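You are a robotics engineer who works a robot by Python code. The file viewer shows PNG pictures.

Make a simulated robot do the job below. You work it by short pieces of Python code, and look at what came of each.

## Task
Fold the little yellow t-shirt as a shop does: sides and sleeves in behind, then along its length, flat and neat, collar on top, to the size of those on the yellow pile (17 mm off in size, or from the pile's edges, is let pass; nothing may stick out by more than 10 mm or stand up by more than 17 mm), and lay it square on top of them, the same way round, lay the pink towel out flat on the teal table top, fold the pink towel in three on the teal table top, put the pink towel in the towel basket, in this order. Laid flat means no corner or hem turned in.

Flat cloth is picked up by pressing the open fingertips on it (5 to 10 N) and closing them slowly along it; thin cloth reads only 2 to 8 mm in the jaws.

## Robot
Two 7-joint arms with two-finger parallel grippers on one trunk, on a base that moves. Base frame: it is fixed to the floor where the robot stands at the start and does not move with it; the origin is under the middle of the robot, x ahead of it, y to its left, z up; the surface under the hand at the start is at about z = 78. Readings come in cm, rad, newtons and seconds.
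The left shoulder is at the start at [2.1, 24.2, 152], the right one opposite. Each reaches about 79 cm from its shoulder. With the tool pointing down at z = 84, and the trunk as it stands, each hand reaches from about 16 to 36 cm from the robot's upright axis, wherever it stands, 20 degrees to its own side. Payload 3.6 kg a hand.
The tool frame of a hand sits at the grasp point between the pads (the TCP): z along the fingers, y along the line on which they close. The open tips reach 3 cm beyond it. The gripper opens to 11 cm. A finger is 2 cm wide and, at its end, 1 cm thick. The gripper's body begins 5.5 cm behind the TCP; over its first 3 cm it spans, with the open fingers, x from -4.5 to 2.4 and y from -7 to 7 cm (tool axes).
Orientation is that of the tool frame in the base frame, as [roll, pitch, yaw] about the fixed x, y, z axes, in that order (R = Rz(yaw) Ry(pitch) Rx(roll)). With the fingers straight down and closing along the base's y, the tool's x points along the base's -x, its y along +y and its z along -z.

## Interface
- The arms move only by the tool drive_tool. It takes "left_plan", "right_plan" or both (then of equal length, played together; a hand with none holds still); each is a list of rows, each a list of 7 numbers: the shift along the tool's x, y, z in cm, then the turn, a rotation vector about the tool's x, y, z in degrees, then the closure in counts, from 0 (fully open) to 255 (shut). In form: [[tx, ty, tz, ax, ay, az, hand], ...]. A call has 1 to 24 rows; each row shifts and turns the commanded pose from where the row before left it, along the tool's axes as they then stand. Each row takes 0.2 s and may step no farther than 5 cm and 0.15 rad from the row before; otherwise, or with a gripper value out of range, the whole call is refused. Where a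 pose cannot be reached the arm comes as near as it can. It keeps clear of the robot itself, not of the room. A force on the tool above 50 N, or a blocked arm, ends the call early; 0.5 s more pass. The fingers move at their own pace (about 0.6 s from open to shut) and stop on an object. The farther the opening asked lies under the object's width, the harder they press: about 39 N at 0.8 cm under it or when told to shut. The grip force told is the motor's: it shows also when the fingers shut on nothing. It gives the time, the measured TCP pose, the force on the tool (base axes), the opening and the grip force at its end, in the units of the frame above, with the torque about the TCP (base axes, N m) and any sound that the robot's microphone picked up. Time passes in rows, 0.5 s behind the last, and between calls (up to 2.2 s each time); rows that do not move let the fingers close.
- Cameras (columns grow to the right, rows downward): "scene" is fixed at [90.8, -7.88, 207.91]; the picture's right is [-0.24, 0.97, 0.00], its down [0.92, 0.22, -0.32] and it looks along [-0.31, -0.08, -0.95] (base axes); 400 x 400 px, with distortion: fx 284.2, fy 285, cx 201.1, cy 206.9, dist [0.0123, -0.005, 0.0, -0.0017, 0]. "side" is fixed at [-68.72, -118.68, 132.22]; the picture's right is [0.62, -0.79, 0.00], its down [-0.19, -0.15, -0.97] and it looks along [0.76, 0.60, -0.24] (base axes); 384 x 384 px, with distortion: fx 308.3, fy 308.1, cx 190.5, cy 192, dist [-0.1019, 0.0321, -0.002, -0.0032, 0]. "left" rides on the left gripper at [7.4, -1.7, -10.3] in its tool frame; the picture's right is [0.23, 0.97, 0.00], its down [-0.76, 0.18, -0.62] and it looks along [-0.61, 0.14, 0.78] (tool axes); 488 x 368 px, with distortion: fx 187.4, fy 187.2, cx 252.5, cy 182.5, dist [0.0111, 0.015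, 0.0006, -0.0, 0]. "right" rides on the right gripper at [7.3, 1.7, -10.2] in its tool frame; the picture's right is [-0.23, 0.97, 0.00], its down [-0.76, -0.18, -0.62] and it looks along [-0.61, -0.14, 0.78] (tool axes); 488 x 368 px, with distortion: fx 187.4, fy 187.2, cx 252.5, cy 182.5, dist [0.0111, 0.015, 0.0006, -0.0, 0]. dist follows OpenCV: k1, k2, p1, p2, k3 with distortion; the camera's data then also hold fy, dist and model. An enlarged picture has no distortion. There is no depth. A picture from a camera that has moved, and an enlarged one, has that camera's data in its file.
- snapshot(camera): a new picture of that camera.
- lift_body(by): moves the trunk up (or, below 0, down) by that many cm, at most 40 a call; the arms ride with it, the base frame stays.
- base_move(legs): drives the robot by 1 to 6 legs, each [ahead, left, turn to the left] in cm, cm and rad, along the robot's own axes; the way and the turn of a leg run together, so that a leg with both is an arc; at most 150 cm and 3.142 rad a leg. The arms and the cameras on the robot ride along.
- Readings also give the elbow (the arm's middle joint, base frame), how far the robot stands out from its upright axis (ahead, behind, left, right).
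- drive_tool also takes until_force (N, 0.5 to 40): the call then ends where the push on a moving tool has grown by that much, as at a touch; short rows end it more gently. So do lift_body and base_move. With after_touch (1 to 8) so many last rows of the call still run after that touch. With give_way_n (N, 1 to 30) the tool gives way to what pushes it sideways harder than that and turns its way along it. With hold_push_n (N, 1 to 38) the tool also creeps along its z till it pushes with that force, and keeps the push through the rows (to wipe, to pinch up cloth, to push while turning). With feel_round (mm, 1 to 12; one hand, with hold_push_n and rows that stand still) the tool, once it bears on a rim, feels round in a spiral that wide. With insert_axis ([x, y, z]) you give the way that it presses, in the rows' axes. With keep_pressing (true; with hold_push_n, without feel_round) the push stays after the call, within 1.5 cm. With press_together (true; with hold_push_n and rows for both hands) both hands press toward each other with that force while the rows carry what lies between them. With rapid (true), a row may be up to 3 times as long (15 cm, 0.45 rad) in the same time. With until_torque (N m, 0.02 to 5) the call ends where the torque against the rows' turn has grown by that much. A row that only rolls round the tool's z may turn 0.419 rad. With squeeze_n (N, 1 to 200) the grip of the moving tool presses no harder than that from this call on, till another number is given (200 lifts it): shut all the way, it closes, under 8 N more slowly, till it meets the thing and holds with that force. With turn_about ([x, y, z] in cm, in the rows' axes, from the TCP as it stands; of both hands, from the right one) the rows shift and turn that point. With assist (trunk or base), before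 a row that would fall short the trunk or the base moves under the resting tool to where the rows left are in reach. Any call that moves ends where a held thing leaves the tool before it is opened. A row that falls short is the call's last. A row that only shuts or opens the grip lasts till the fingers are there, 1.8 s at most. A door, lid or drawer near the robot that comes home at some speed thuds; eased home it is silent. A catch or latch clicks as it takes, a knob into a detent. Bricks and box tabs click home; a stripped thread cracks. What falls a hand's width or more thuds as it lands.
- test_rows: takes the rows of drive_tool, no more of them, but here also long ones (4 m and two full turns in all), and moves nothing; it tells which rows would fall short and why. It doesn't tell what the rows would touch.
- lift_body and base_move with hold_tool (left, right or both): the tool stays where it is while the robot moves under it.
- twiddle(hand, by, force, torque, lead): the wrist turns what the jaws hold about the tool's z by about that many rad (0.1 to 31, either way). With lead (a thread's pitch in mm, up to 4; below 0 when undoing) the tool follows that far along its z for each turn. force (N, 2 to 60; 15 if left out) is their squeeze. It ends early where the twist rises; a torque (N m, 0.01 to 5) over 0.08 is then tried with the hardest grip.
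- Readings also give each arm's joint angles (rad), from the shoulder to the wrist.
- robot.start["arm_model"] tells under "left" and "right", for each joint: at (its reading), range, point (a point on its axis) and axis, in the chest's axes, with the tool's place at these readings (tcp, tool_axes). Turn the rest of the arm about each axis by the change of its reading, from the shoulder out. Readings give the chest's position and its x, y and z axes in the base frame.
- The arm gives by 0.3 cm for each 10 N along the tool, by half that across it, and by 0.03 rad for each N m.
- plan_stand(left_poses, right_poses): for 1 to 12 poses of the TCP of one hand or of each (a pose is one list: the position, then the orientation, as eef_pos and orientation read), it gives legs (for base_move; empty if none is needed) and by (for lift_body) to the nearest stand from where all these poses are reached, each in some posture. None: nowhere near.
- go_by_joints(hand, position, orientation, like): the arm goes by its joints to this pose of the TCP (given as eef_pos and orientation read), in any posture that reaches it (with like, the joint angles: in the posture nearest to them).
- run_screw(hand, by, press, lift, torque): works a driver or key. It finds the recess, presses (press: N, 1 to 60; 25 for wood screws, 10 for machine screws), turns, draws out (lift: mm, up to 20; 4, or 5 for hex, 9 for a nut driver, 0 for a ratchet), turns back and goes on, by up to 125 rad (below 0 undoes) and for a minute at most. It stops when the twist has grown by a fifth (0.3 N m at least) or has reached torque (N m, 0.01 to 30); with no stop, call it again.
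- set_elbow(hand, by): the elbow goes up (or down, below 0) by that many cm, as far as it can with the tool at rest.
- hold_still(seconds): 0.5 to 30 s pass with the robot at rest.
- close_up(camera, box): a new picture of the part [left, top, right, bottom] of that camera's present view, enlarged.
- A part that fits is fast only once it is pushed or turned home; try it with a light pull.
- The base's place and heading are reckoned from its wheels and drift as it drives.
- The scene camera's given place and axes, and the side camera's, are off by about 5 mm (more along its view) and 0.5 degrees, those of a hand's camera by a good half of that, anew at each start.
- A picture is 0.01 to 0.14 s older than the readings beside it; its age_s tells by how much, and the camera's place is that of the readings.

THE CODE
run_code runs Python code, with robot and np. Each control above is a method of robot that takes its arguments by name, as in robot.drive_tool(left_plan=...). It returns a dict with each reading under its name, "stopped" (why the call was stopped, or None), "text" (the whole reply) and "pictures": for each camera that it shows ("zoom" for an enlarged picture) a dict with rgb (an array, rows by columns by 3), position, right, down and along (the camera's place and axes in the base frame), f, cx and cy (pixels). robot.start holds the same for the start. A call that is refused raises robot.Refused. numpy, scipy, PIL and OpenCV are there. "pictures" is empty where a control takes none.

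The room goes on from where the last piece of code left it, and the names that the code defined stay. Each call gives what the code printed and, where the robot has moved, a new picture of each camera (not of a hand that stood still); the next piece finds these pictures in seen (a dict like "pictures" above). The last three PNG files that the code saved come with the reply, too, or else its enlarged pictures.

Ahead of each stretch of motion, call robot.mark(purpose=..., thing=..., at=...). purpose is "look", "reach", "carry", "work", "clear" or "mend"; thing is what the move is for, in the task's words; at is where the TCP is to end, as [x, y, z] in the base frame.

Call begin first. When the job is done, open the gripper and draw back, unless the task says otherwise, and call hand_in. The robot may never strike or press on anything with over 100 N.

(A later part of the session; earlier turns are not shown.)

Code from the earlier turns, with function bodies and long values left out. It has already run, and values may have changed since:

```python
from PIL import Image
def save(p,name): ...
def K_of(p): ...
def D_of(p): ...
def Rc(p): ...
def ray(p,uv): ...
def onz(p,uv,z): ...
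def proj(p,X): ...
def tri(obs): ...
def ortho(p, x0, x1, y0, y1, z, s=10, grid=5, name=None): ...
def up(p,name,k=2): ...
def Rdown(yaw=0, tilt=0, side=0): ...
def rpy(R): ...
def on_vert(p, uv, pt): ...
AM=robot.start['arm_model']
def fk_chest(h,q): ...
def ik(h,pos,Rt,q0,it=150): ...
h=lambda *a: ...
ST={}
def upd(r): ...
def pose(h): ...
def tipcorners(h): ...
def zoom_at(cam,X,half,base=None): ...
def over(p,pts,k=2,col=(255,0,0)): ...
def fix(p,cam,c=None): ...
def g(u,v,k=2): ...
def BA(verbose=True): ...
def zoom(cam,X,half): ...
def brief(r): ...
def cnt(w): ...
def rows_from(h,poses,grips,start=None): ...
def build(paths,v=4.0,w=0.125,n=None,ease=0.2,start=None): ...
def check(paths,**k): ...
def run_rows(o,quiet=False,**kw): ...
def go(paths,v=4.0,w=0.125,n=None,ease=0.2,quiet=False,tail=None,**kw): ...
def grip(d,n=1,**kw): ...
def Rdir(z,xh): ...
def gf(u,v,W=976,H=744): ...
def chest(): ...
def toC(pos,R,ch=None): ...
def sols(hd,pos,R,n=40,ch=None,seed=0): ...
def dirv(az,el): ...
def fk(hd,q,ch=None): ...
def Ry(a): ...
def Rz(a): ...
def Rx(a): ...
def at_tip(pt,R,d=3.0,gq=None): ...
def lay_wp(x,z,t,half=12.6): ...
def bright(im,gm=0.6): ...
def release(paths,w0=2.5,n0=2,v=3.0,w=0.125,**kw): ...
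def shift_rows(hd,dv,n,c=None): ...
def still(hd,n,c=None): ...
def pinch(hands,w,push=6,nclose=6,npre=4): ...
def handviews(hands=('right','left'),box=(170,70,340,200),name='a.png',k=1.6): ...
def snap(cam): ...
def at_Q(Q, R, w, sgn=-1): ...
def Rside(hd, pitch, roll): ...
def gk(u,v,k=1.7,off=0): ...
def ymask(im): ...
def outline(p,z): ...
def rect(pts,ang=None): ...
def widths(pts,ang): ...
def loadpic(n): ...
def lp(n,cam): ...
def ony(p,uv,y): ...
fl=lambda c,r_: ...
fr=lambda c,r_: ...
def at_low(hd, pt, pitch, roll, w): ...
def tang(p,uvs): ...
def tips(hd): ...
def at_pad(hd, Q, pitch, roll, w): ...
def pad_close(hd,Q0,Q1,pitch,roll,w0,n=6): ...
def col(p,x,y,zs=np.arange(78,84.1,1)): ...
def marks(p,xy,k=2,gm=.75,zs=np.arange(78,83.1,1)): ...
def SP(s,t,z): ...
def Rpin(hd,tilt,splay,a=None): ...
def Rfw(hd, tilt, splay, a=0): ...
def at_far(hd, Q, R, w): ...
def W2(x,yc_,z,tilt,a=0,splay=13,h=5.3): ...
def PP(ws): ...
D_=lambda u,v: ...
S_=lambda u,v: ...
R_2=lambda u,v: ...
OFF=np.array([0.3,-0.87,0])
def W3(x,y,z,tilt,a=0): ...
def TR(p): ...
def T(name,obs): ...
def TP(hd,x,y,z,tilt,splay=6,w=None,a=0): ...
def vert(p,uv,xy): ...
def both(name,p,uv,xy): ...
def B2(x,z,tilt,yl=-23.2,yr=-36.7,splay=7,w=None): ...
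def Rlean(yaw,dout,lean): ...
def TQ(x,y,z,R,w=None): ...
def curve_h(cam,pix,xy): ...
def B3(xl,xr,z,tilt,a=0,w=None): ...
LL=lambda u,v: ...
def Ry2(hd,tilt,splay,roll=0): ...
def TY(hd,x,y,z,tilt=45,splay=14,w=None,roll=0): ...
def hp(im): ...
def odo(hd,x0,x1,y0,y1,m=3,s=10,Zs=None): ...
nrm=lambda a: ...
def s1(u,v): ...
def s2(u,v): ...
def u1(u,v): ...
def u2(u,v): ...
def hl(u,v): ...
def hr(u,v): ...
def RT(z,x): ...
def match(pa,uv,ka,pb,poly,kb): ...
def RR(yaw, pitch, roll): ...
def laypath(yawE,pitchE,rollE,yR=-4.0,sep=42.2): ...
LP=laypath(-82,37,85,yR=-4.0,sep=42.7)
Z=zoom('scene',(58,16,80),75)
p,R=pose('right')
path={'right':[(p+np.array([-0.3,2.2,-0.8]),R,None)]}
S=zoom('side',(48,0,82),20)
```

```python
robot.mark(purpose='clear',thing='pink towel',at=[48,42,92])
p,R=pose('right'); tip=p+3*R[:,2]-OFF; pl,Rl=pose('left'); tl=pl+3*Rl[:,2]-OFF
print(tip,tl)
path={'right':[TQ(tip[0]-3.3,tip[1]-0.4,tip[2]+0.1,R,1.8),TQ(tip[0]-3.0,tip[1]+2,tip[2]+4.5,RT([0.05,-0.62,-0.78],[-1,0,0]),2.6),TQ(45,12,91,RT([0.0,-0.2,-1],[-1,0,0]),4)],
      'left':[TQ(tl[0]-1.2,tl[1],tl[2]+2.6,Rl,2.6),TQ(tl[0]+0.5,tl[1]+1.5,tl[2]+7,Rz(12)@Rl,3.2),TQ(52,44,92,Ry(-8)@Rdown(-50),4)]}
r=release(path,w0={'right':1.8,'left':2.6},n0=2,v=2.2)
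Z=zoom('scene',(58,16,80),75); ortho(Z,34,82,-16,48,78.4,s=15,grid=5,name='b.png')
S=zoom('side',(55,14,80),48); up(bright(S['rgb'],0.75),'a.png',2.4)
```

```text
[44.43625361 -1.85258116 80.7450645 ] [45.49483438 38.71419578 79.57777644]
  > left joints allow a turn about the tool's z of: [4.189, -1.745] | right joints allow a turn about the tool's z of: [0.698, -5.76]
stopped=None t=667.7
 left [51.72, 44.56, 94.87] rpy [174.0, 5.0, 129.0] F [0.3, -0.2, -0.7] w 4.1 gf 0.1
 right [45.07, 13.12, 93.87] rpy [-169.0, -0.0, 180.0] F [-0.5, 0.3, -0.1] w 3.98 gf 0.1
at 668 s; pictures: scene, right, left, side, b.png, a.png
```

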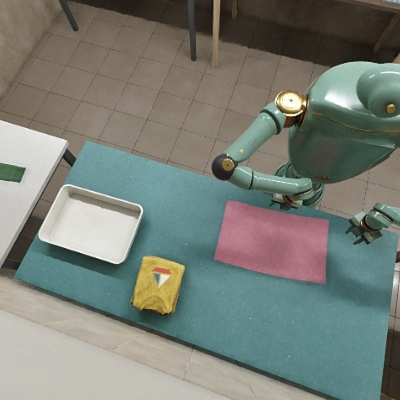

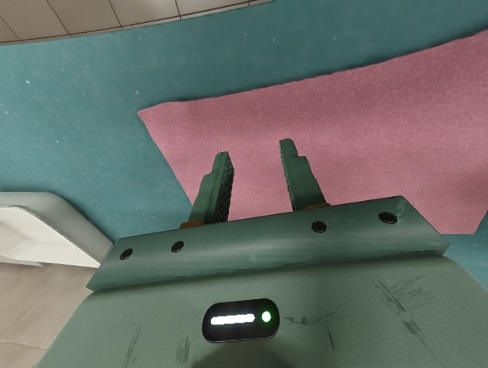

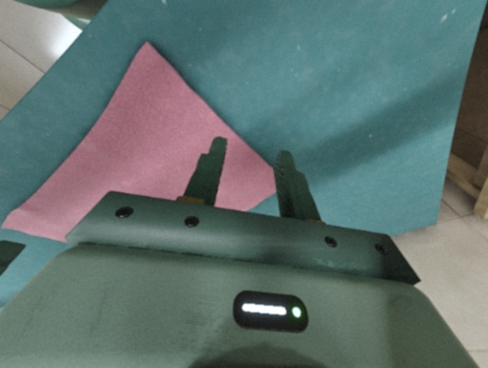

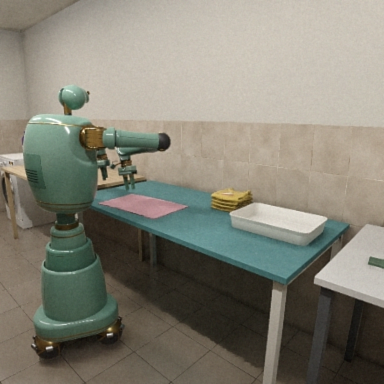

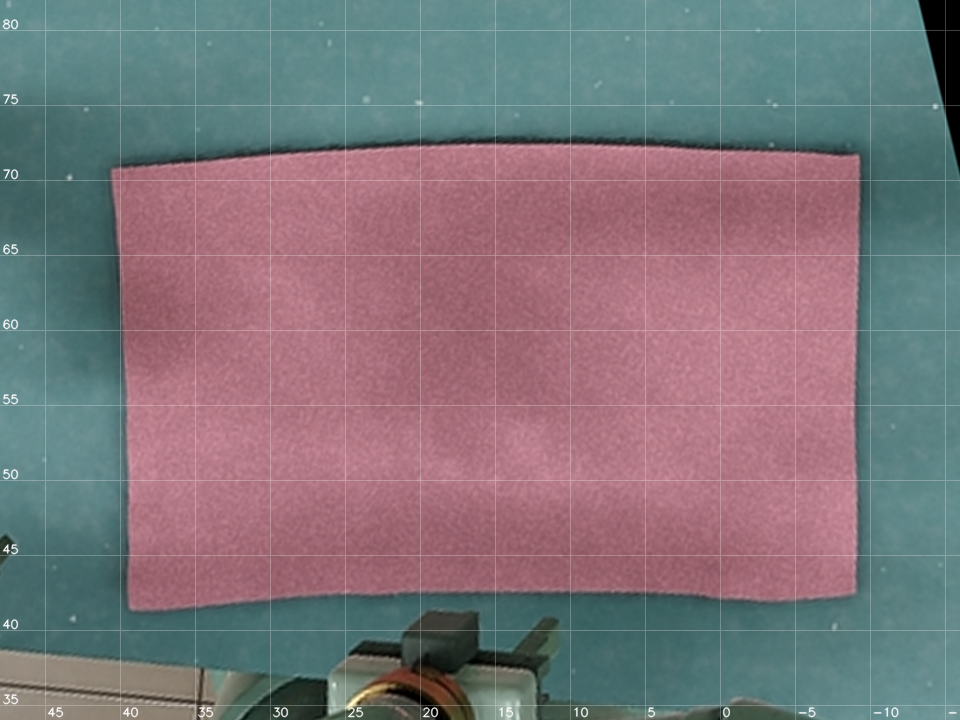

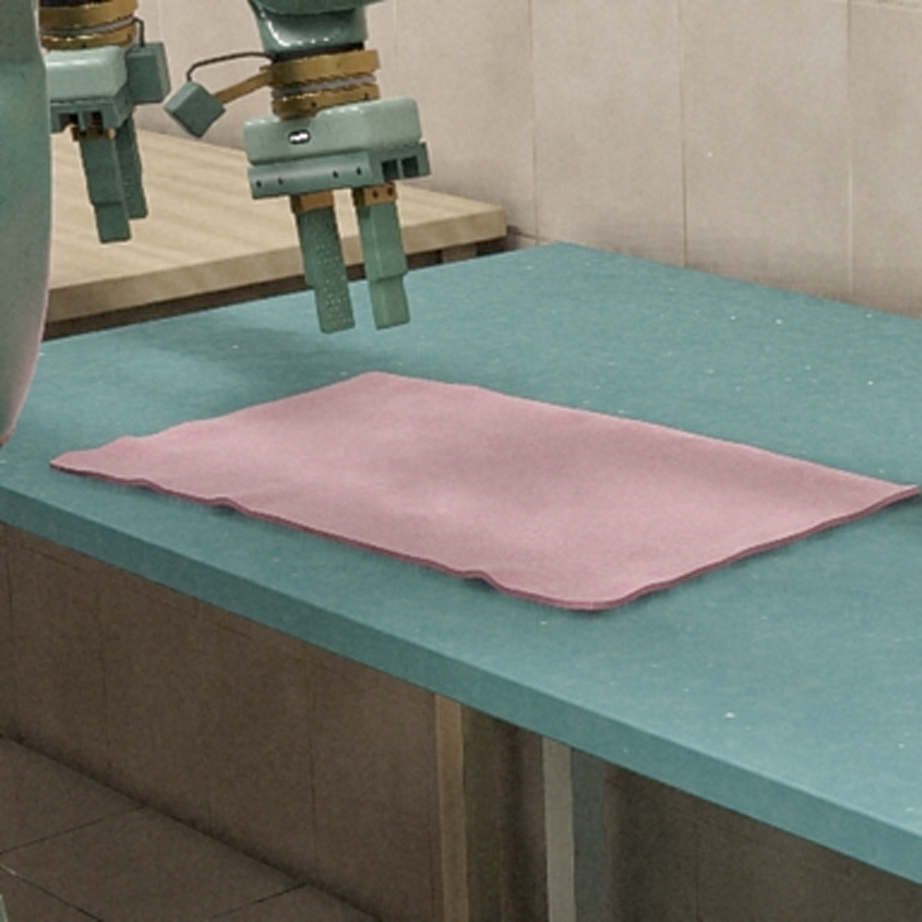

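```python
c0,A0=chest(); b0=np.array(ST['robot x, y, heading']); print(c0,b0)
def chest_at(bx,by,h):
    dR=Rz(np.degrees(h-b0[2])); return (np.array([bx,by,0])+dR@(c0-np.array([b0[0],b0[1],0])),dR@A0)
def margin(hd,w,ch):
    best=None
    q=np.array(ST[hd+'_joint angles']); pc,Rc_=toC(w[0],w[1],ch)
    res=[]
    for q0 in [q,np.r_[1.0,0.6,-1.0,1.6,1.5,-1.5,0]]+[np.r_[0.8,0.5,-0.8,1.5,1.5,-1.2,a] for a in(-2,2)]:
        qq,e=ik(hd,pc,Rc_,q0,100)
        if e<0.1 and qq[5]<0: res.append(qq)
    if not res: return None
    rg=np.array(AM[hd]['range']); return max(res,key=lambda q:np.min(np.minimum(q-rg[:,0],rg[:,1]-q)))
def RF(tilt,lean=0,yaw=0): return Ry(-tilt)@Rx(lean)@Rdown(yaw)
for (bx,by,h) in [(14,20,0),(15,18,0),(15,20,-0.2),(15,22,-0.35)]:
    ch=chest_at(bx,by,h); print((bx,by,h))
    for hd,w in [('left',TQ(68,39,78.5,RF(12))),('left',TQ(68,25,93,RF(25))),('left',TQ(68,10.8,79.5,RF(25))),('right',TQ(44.2,39,78.5,RF(0))),('right',TQ(44.2,25,93,RF(-5))),('right',TQ(44.5,10.8,79.5,RF(0)))]:
        q=margin(hd,w,ch); print('  ',hd,(w[0]).round(0),None if q is None else q.round(2))
```

```text
[ 17.81  29.93 121.94] [1.393e+01 3.036e+01 6.000e-03]
(14, 20, 0)
   left [67. 40. 81.] [ 1.23  0.6  -1.58  1.44  1.42 -1.34  1.34]
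   left [67. 26. 96.] [ 1.51  0.39 -1.62  1.71  1.46 -1.66  1.9 ]
   left [67. 11. 82.] [ 1.22 -0.14 -1.65  1.01  1.14 -1.42  1.77]
   right [44. 40. 82.] None
   right [45. 26. 96.] [ 1.36  0.04 -1.51  1.86  2.06 -2.08  2.5 ]
   right [45. 11. 82.] [ 0.85  0.5  -1.41  2.07  1.5  -2.05  2.15]
(15, 18, 0)
   left [67. 40. 81.] [ 0.91  0.61 -1.09  1.5   1.3  -1.61  1.26]
   left [67. 26. 96.] [ 1.5   0.46 -1.62  1.79  1.45 -1.67  1.91]
   left [67. 11. 82.] [ 1.22 -0.05 -1.66  1.16  1.13 -1.46  1.83]
   right [44. 40. 82.] None
   right [45. 26. 96.] [ 1.36 -0.03 -1.51  1.82  2.06 -2.08  2.53]
   right [45. 11. 82.] [ 0.8   0.43 -1.37  2.06  1.5  -2.15  2.21]
(15, 20, -0.2)
   left [67. 40. 81.] [ 0.78  0.86 -1.02  1.71  1.29 -1.58  1.42]
   left [67. 26. 96.] [ 1.03  0.58 -1.05  1.96  1.42 -2.18  2.02]
   left [67. 11. 82.] [ 1.23  0.16 -1.66  1.35  1.16 -1.55  2.04]
   right [44. 40. 82.] None
   right [45. 26. 96.] [ 1.35 -0.16 -1.53  1.71  2.06 -2.11  2.37]
   right [45. 11. 82.] [ 0.91  0.31 -1.47  1.93  1.52 -2.07  2.04]
(15, 22, -0.35)
   left [67. 40. 81.] [ 0.66  1.03 -0.97  1.83  1.28 -1.52  1.54]
   left [67. 26. 96.] [ 0.98  0.74 -1.02  2.07  1.47 -2.21  2.17]
   left [67. 11. 82.] [ 1.24  0.3  -1.67  1.46  1.18 -1.6   2.18]
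   right [44. 40. 82.] None
   right [45. 26. 96.] [ 1.35 -0.25 -1.54  1.64  2.06 -2.12  2.25]
   right [45. 11. 82.] [ 0.94  0.22 -1.48  1.84  1.53 -2.05  1.89]
at 668 s; pictures: none, as the robot has not moved
```

```python
for (bx,by,h) in [(13.93,30.36,0.006),(15.5,26.5,0)]:
    ch=chest_at(bx,by,h); print((bx,by,h))
    for hd,w in [('left',TQ(68,39,78.5,RF(15,-6))),('left',TQ(68,25,93,RF(30,-5))),('left',TQ(68,10.8,79.5,RF(30,-8))),('left',TQ(68,10.8,79.5,RF(38,-12))),('left',TQ(68,10.8,79.5,RF(42,-15))),('right',TQ(44.2,39,78.5,RF(0,-6))),('right',TQ(44.2,39,86,RF(0,-6))),('right',TQ(44.2,25,93,RF(-5))),('right',TQ(44.5,10.8,79.5,RF(0)))]:
        q=margin(hd,w,ch); print('  ',hd,(w[0]).round(0),w[1][:,2].round(2),None if q is None else q.round(2))
```

```text
(13.93, 30.36, 0.006)
   left [67. 40. 81.] [ 0.26 -0.1  -0.96] [ 1.2   0.41 -1.55  1.4   1.33 -1.3   1.45]
   left [67. 26. 96.] [ 0.5  -0.09 -0.86] [ 1.46  0.13 -1.6   1.55  1.31 -1.62  1.96]
   left [67. 12. 82.] [ 0.5  -0.14 -0.86] None
   left [66. 12. 82.] [ 0.6  -0.21 -0.77] [ 1.1  -0.36 -1.64  0.77  0.69 -1.08  1.75]
   left [66. 12. 82.] [ 0.65 -0.26 -0.72] [ 1.06 -0.3  -1.62  0.86  0.54 -1.05  1.79]
   right [44. 40. 81.] [ 0.   -0.1  -0.99] [ 0.96 -0.13 -1.55  1.47  1.56 -2.12  2.31]
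   right [44. 40. 89.] [ 0.   -0.1  -0.99] [ 1.15 -0.14 -1.55  1.62  1.85 -2.24  2.52]
   right [45. 26. 96.] [-0.09  0.   -1.  ] [ 1.57  0.38 -1.7   2.15  2.02 -1.77  2.33]
   right [45. 11. 82.] [ 0.  0. -1.] [ 1.19  0.85 -1.78  2.2   1.4  -1.57  1.93]
(15.5, 26.5, 0)
   left [67. 40. 81.] [ 0.26 -0.1  -0.96] [ 1.19  0.55 -1.55  1.53  1.31 -1.29  1.45]
   left [67. 26. 96.] [ 0.5  -0.09 -0.86] [ 1.46  0.27 -1.61  1.72  1.31 -1.65  2.01]
   left [67. 12. 82.] [ 0.5  -0.14 -0.86] [ 1.15 -0.23 -1.63  0.97  0.94 -1.28  1.78]
   left [66. 12. 82.] [ 0.6  -0.21 -0.77] [ 1.08 -0.16 -1.62  1.1   0.67 -1.24  1.86]
   left [66. 12. 82.] [ 0.65 -0.26 -0.72] [ 1.03 -0.12 -1.6   1.16  0.52 -1.19  1.87]
   right [44. 40. 81.] [ 0.   -0.1  -0.99] [ 0.94 -0.27 -1.57  1.33  1.54 -2.1   2.3 ]
   right [44. 40. 89.] [ 0.   -0.1  -0.99] [ 1.13 -0.27 -1.56  1.49  1.83 -2.24  2.52]
   right [45. 26. 96.] [-0.09  0.   -1.  ] [ 1.36  0.24 -1.52  2.1   2.07 -2.07  2.53]
   right [45. 11. 82.] [ 0.  0. -1.] [ 0.76  0.72 -1.33  2.21  1.45 -2.    2.03]
at 668 s; pictures: none, as the robot has not moved
```

```python
robot.mark(purpose='reach',thing='pink towel',at=[67.2,40,81.7])
RLp=Rz(2)@RF(6,-6); RRp=Rz(2)@RF(0,-6)
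path={'left':[TQ(62,43,89,Ry(-8)@Rdown(-20),4),TQ(67.2,39.7,81.2,RLp,4)],
      'right':[TQ(44.8,30,89,RF(0,-8),4),TQ(44.8,38.85,81.2,RRp,4)]}
t=check(path,v=3.5)
if 'short' not in t:
    r=go(path,v=3.5)
    HV=handviews(name='a.png')
    Z=zoom('scene',(56,38,80),50); Image.fromarray(bright(over(Z,np.vstack([tips('left'),tips('right')])-OFF,2.2),0.8)).save('b.png')
```

```text
11 rows: every row is in reach
  > left joints allow a turn about the tool's z of: [4.363, -1.571] | right joints allow a turn about the tool's z of: [0.698, -5.236]
stopped=None t=670.4
 left [66.97, 40.55, 84.12] rpy [-174.0, 6.0, -178.0] F [0.0, 0.0, -0.5] w 4.1 gf 0.0
 right [44.75, 39.64, 84.17] rpy [-174.0, 0.0, -178.0] F [-0.4, 0.2, 0.2] w 3.98 gf 0.0
at 670 s; pictures: scene, right, left, side, a.png, b.png
```

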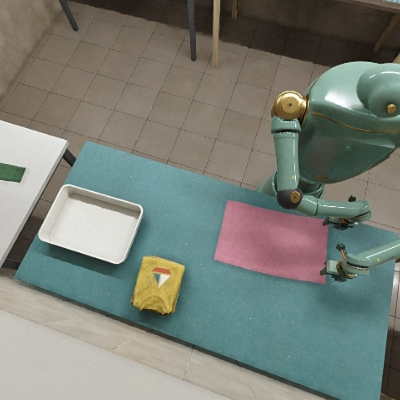

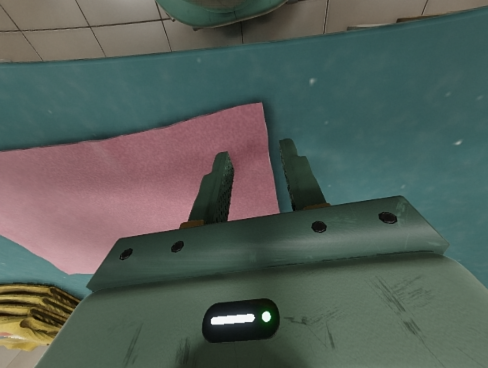

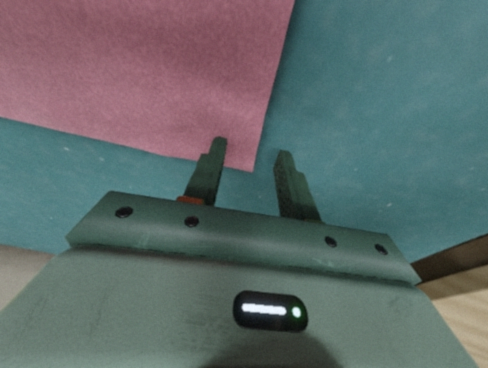

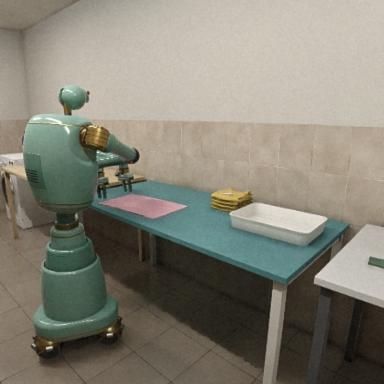

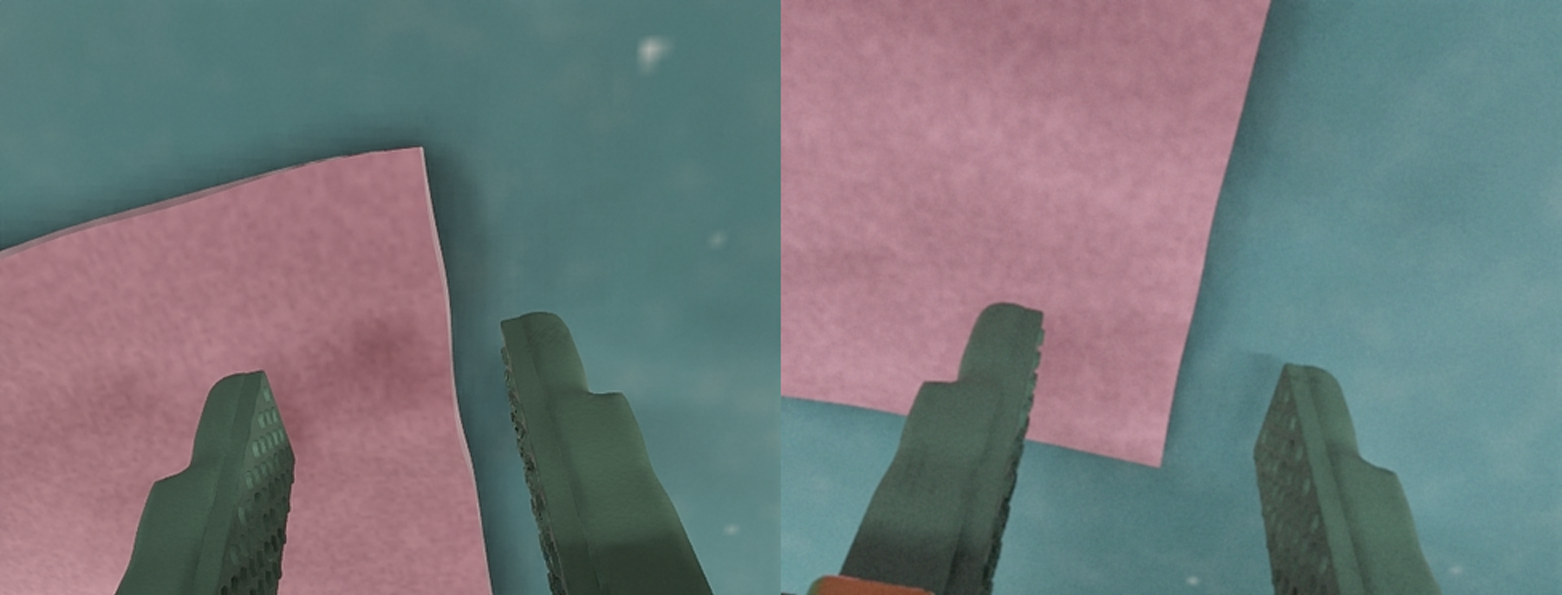

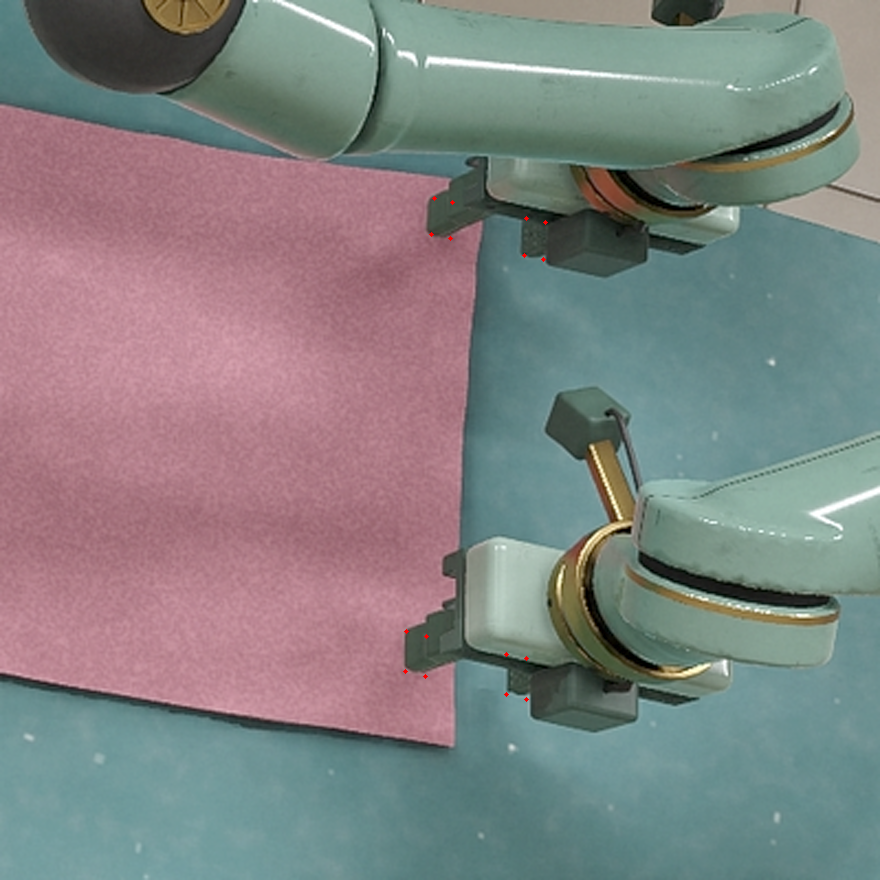

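```python
path={'left':[TQ(67.2,39.55,78.95,RLp,4)],'right':[TQ(44.8,38.7,78.85,RRp,4)]}
r=go(path,n=3,quiet=True)
r=pinch(['left','right'],4,push=5,npre=3)
HV=handviews(name='a.png')
S=zoom('side',(56,38,80),26); up(bright(S['rgb'],0.75),'b.png',2.2)
```

```text
> left joints allow a turn about the tool's z of: [4.363, -1.571] | right joints allow a turn about the tool's z of: [0.698, -5.236]
  > left joints allow a turn about the tool's z of: [4.363, -1.571] | right joints allow a turn about the tool's z of: [0.698, -5.236]
stopped=None t=683.8
 left [67.0, 40.16, 81.6] rpy [-174.0, 6.0, -178.0] F [-0.6, -0.8, 5.1] w 0.27 gf 34.9
 right [44.93, 39.42, 81.29] rpy [-174.0, 0.0, -178.0] F [1.1, 0.1, 5.7] w 0.64 gf 4.3
at 684 s; pictures: scene, right, left, side, a.png, b.png
```

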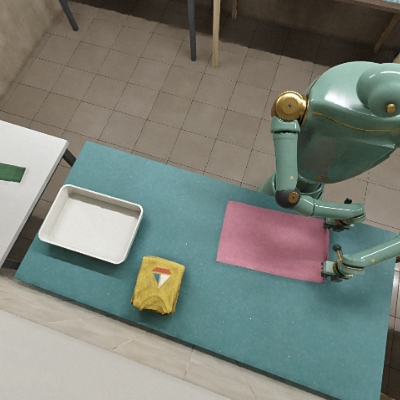

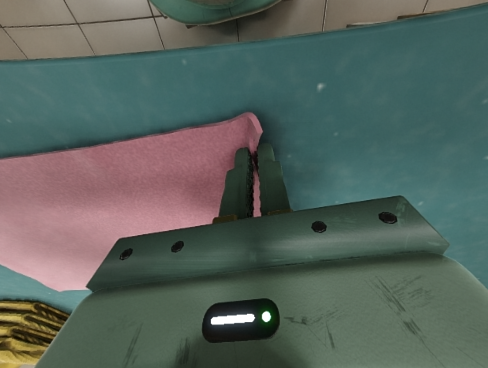

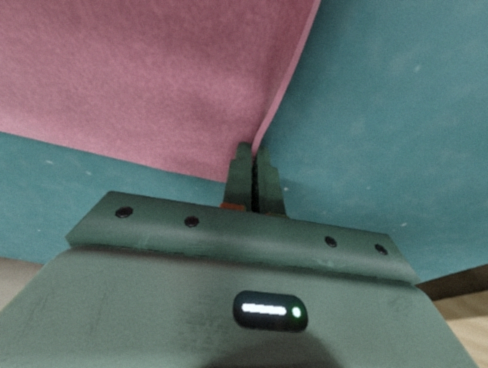

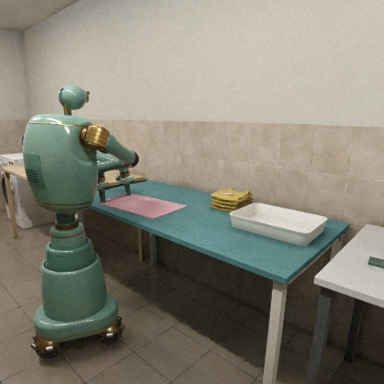

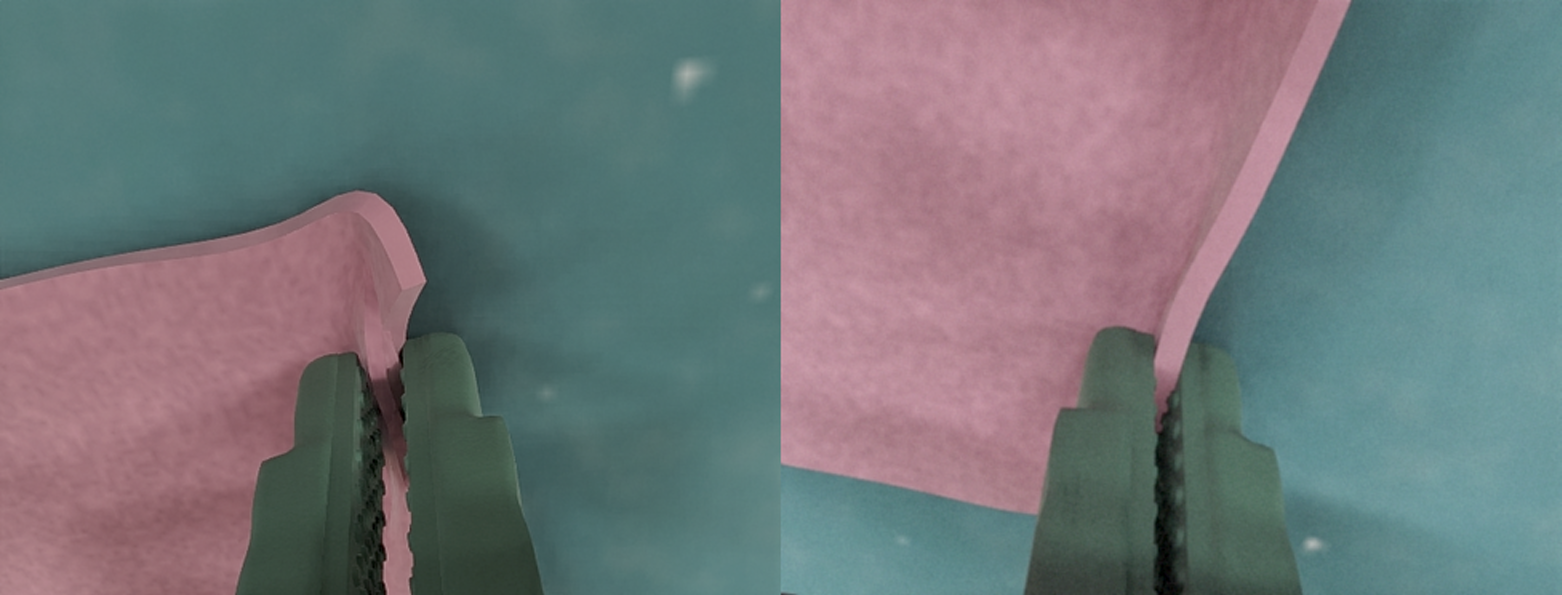

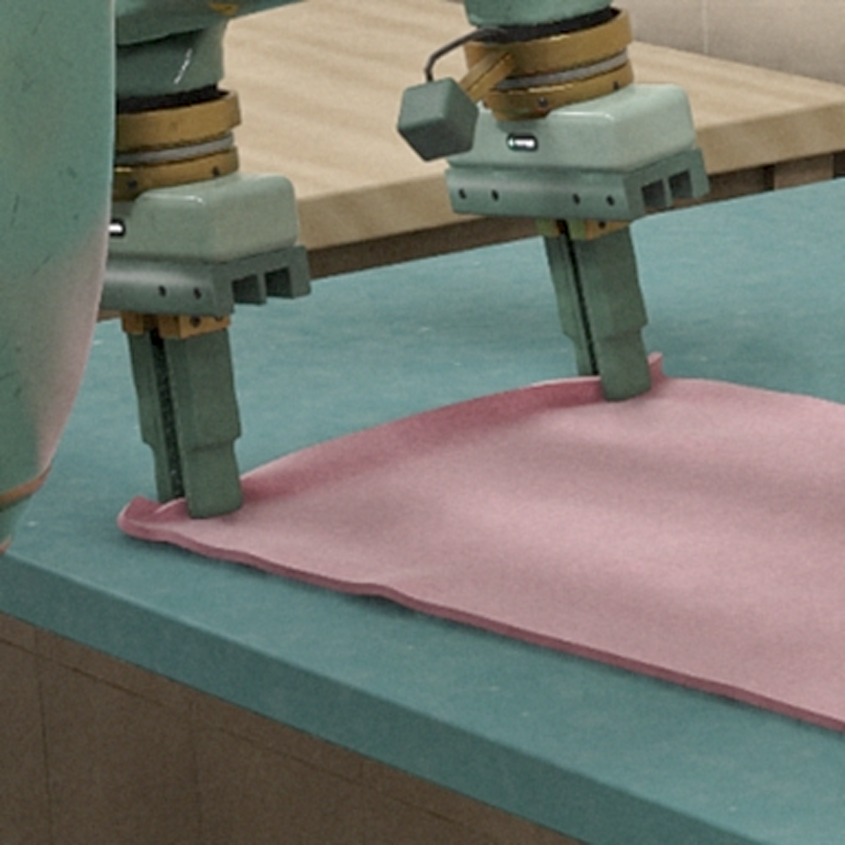

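```python
robot.mark(purpose='work',thing='pink towel',at=[67.2,11,82.5])
path={'left':[TQ(67.2,38.6,81.5,Rz(2)@RF(7,-4)),TQ(67.3,35.7,85.5,Rz(1)@RF(9,0)),TQ(67.4,31,88,RF(12,4))],
      'right':[TQ(44.8,37.9,81.5,Rz(2)@RF(0,-4)),TQ(44.8,35.3,85.5,Rz(1)@RF(0,0)),TQ(44.9,31,88,RF(0,4))]}
t=check(path,v=2)
if 'short' not in t:
    r=go(path,v=2)
    HV=handviews(name='a.png')
    Z=zoom('scene',(58,16,80),75); ortho(Z,34,82,-16,48,78.4,s=15,grid=5,name='b.png')
    S=zoom('side',(56,30,82),32); up(bright(S['rgb'],0.75),'c.png',2.2)
```

```text
9 rows: every row is in reach
  > left joints allow a turn about the tool's z of: [4.712, -1.222] | right joints allow a turn about the tool's z of: [0.698, -5.411]
stopped=None t=685.9
 left [66.94, 31.4, 90.68] rpy [176.0, 12.0, -180.0] F [-0.3, 0.0, -0.8] w 0.26 gf 35.1
 right [45.08, 31.29, 90.92] rpy [176.0, -0.0, -180.0] F [-0.1, 0.0, -0.5] w 0.38 gf 38.9
at 686 s; pictures: scene, right, left, side, a.png, b.png, c.png
```

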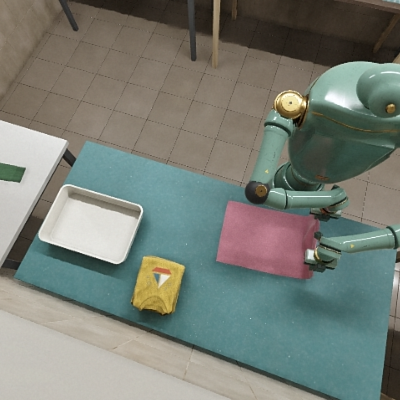

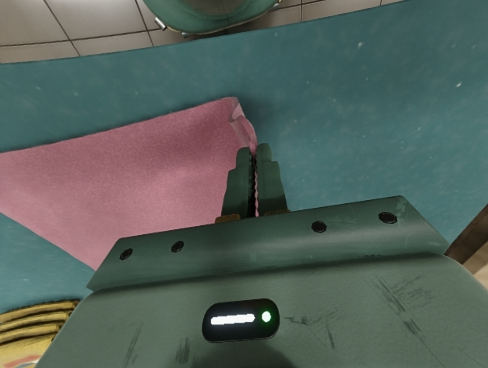

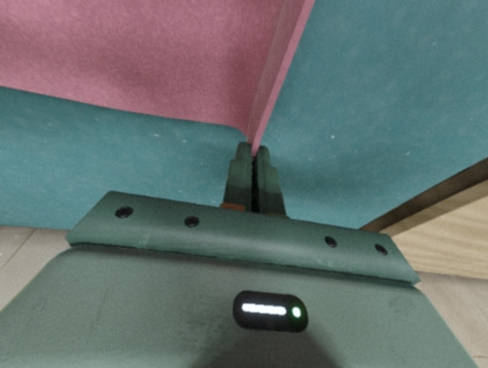

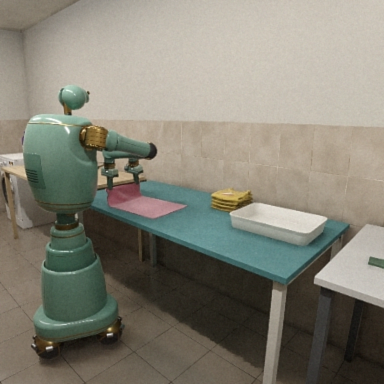

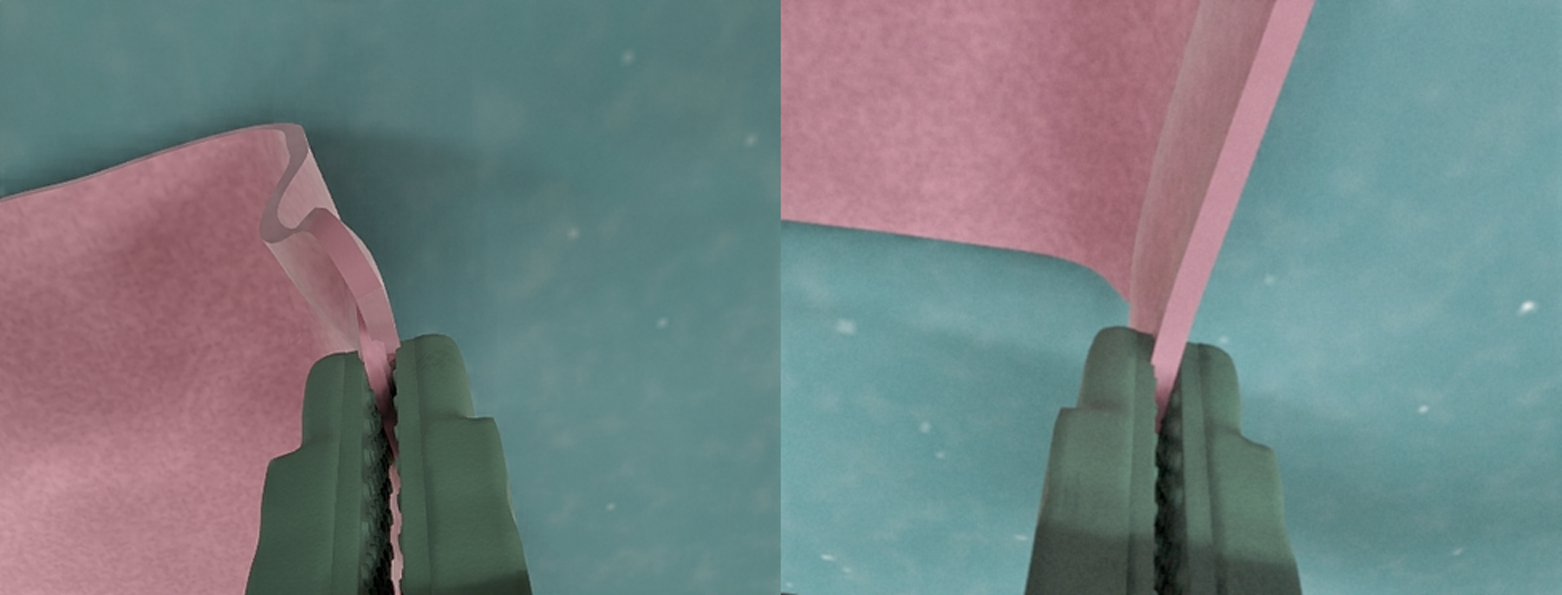

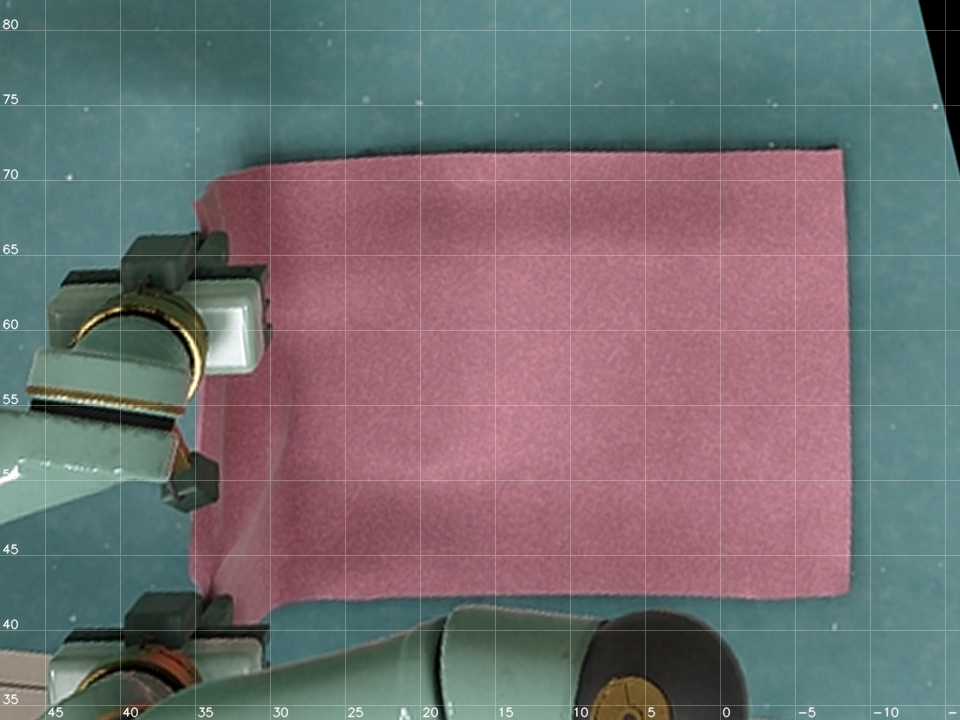

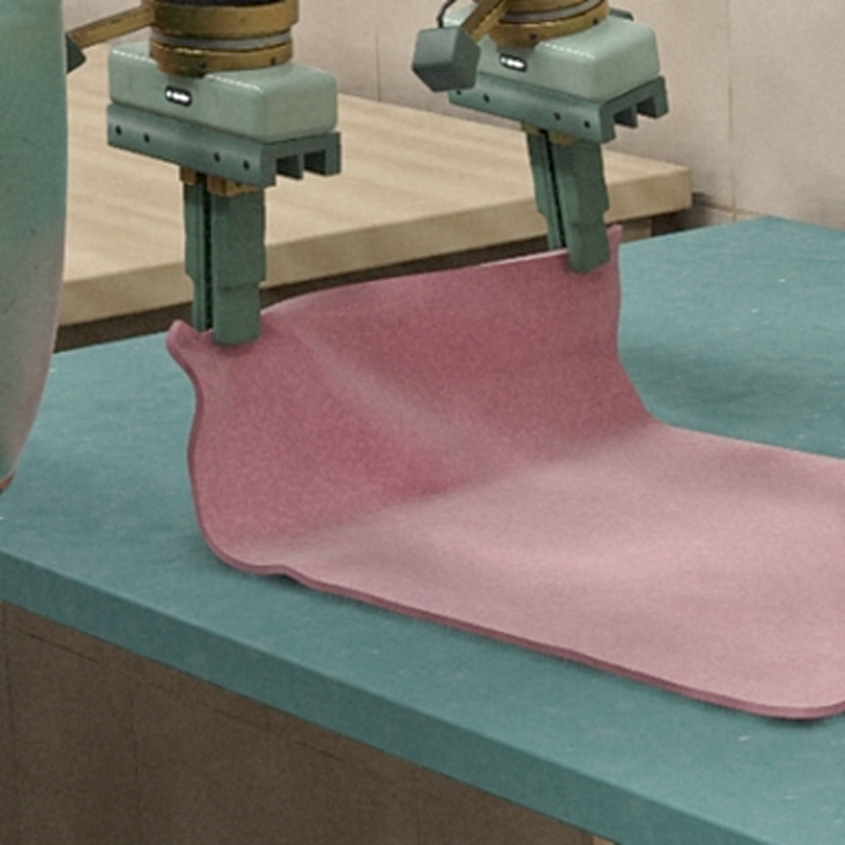

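```python
r=robot.base_move(legs=[[0,-13,0]]); brief(r); print(r['robot x, y, heading'])
Z=zoom('scene',(58,16,80),75); ortho(Z,34,82,-16,48,78.4,s=15,grid=5,name='b.png')
Z2=zoom('scene',(56,18,88),45); Image.fromarray(bright(over(Z2,np.vstack([tips('left'),tips('right')])-OFF,2.4),0.8)).save('a.png')
S=zoom('side',(56,20,82),32); up(bright(S['rgb'],0.75),'c.png',2.2)
```

```text
stopped=None t=688.0
 left [66.96, 18.2, 90.64] rpy [176.0, 12.0, -180.0] F [-0.7, 0.0, -0.5] w 0.26 gf 35.7
 right [45.1, 18.06, 90.87] rpy [176.0, -0.0, -180.0] F [0.1, 0.0, 0.0] w 0.38 gf 38.9
[13.11, 17.07, 0.006]
at 688 s; pictures: scene, right, left, side, b.png, a.png, c.png
```

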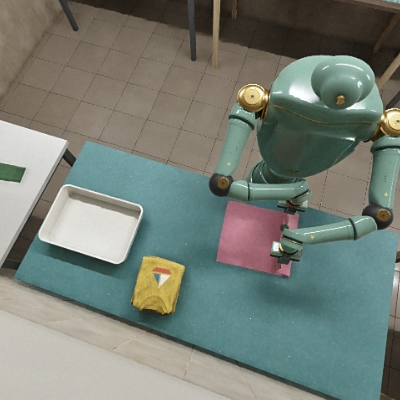

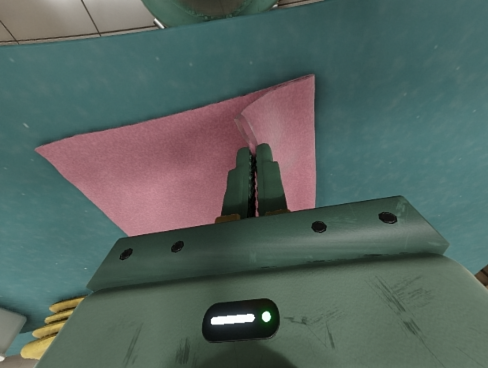

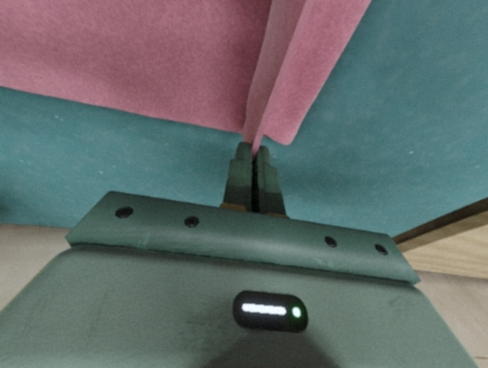

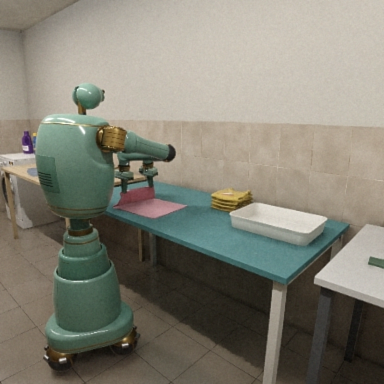

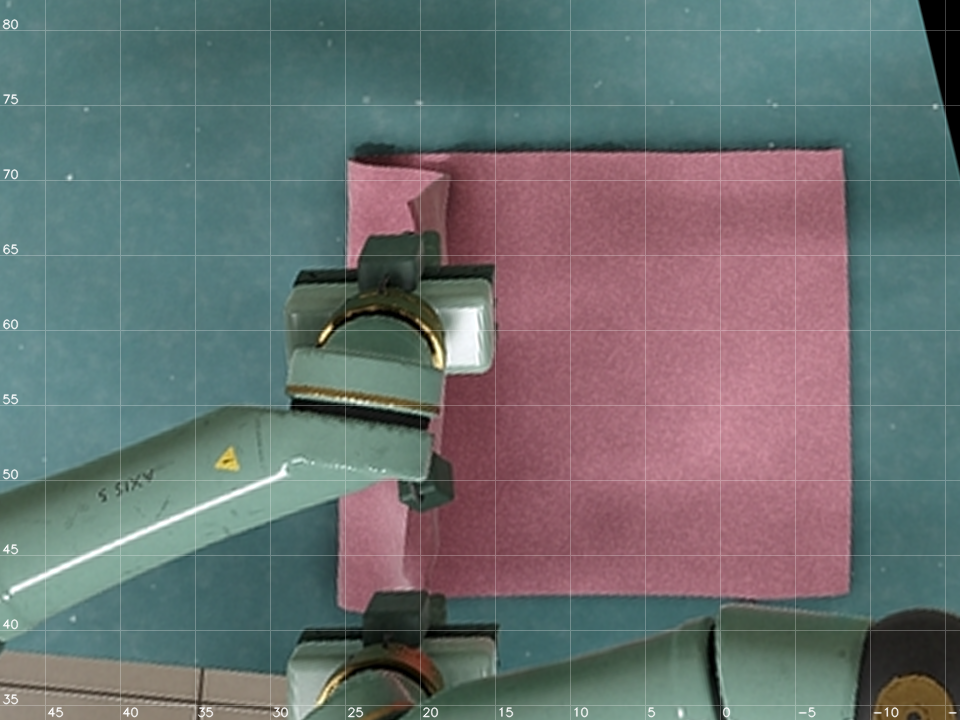

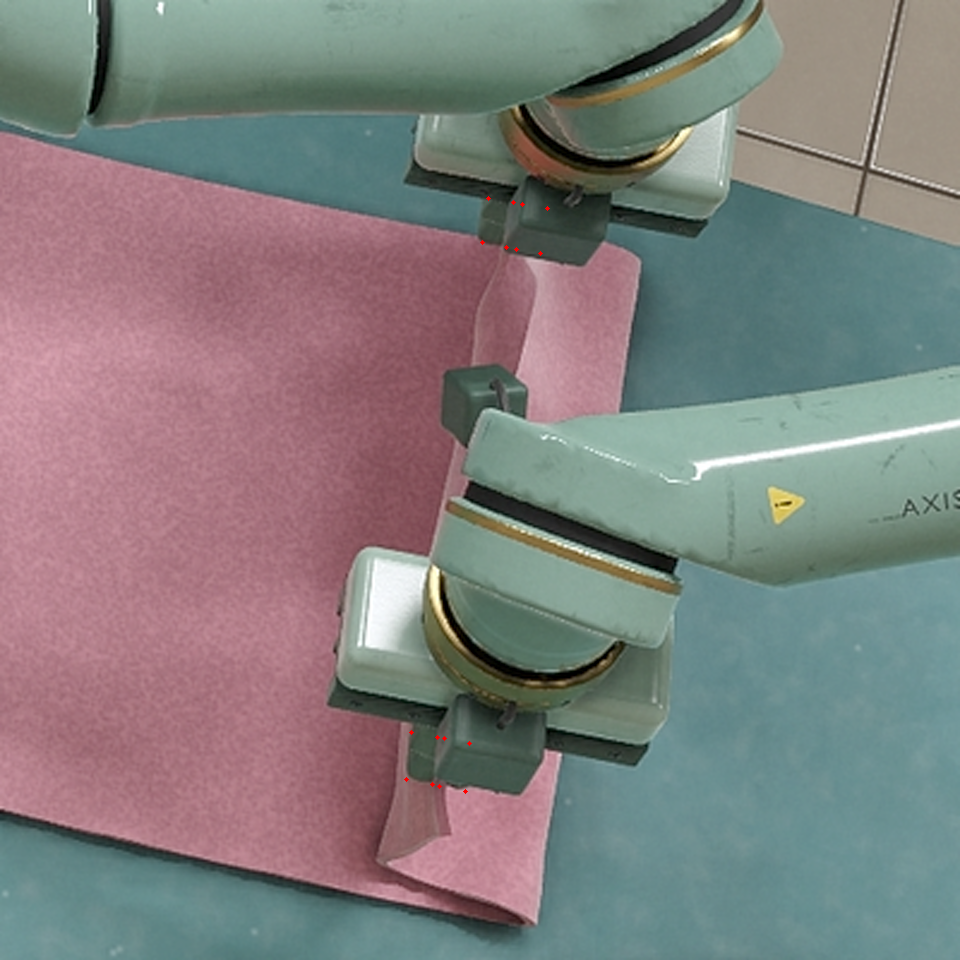

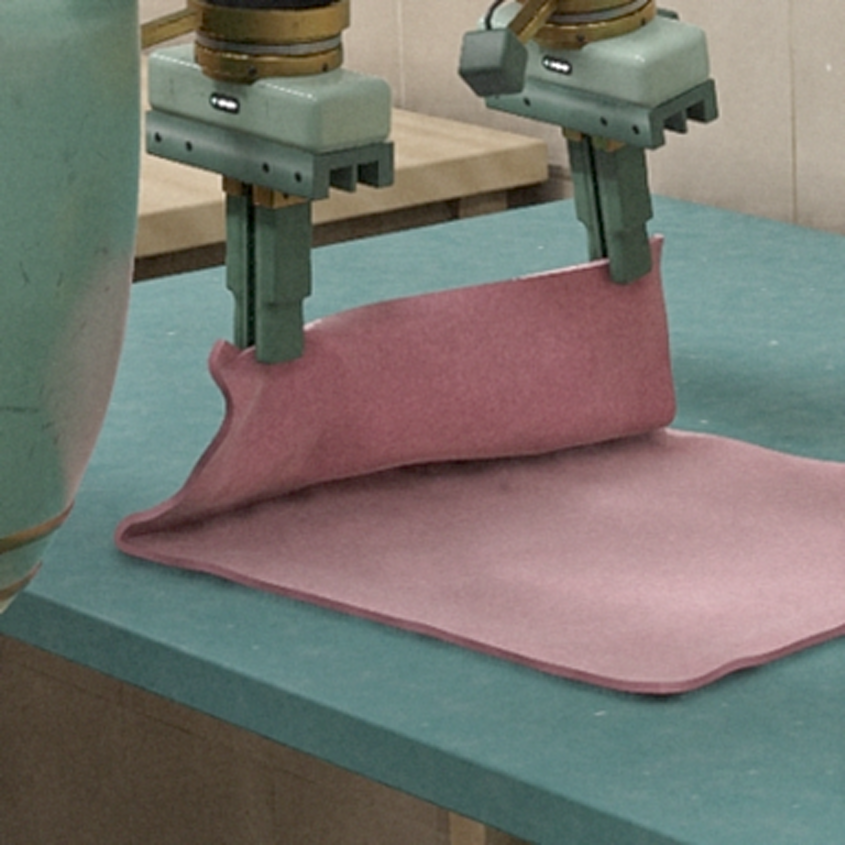

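```python
Hl=TR(snap('left')); Hr=TR(snap('right'))
a=T('far belly',[(Z2,g(378,860,2.4)),(S,g(675,422,2.2)),(Hl,g(247,133,1))])
b=T('far corner',[(Z2,g(450,835,2.4)),(S,g(660,237,2.2))])
c=T('far fold',[(Z2,g(538,921,2.4)),(Hl,g(292,143,1))])
d=T('near fold',[(S,g(116,540,2.2)),(Hr,g(314,74,1))])
e=T('near corner',[(S,g(216,343,2.2)),(Hr,g(236,116,1))])
print(onz(Z2,g(538,921,2.4),79.0),onz(Z2,g(640,262,2.4),79.0))
print('far len',np.linalg.norm(a-b)+np.linalg.norm(a-c))
print(onz(Hr,g(36,149,1),78.45))
```

```text
far belly [70.68 18.04 79.38] [0.26 0.22 0.34]
far corner [70.46 18.44 88.69] [0.14 0.14]
far fold [71.37 24.66 79.05] [0.08 0.08]
near fold [41.94 25.37 78.67] [0.12 0.12]
near corner [41.16 17.01 89.19] [0.41 0.41]
[71.34452473 24.75415475 79.        ] [42.02527627 25.31947252 79.        ]
far len 15.975775264648389
[42.3260307  -7.88799808 78.45      ]
at 688 s; pictures: none, as the robot has not moved
```

```python
OFF[:]=[0.1,0.6,0]
path={'left':[TQ(67.9,14.6,84.3,RF(16,5)),TQ(68.4,11.9,81.3,RF(18,5)),TQ(68.6,10.1,79.7,RF(18,5))],
      'right':[TQ(45.4,14.2,84.6,RF(0,8)),TQ(45.9,12.0,81.6,RF(0,11)),TQ(46.1,10.8,79.6,RF(0,12))]}
t=check(path,v=2)
if 'short' not in t:
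    r=go(path,v=2)
    HV=handviews(name='a.png',box=(130,40,400,243))
    Z=zoom('scene',(58,10,80),62); ortho(Z,36,78,-14,32,78.7,s=20,grid=5,name='b.png')
    S=zoom('side',(56,14,80),32); up(bright(S['rgb'],0.75),'c.png',2.2)
```

```text
8 rows: every row is in reach
  > left joints allow a turn about the tool's z of: [4.538, -1.396] | right joints allow a turn about the tool's z of: [1.047, -5.061]
stopped=None t=690.1
 left [67.78, 10.48, 82.54] rpy [175.0, 18.0, -180.0] F [-0.9, 0.3, -0.5] w 0.26 gf 35.4
 right [46.17, 10.74, 82.46] rpy [168.0, 0.0, 180.0] F [0.1, 0.0, 0.2] w 0.38 gf 38.9
at 690 s; pictures: scene, right, left, side, a.png, b.png, c.png
```

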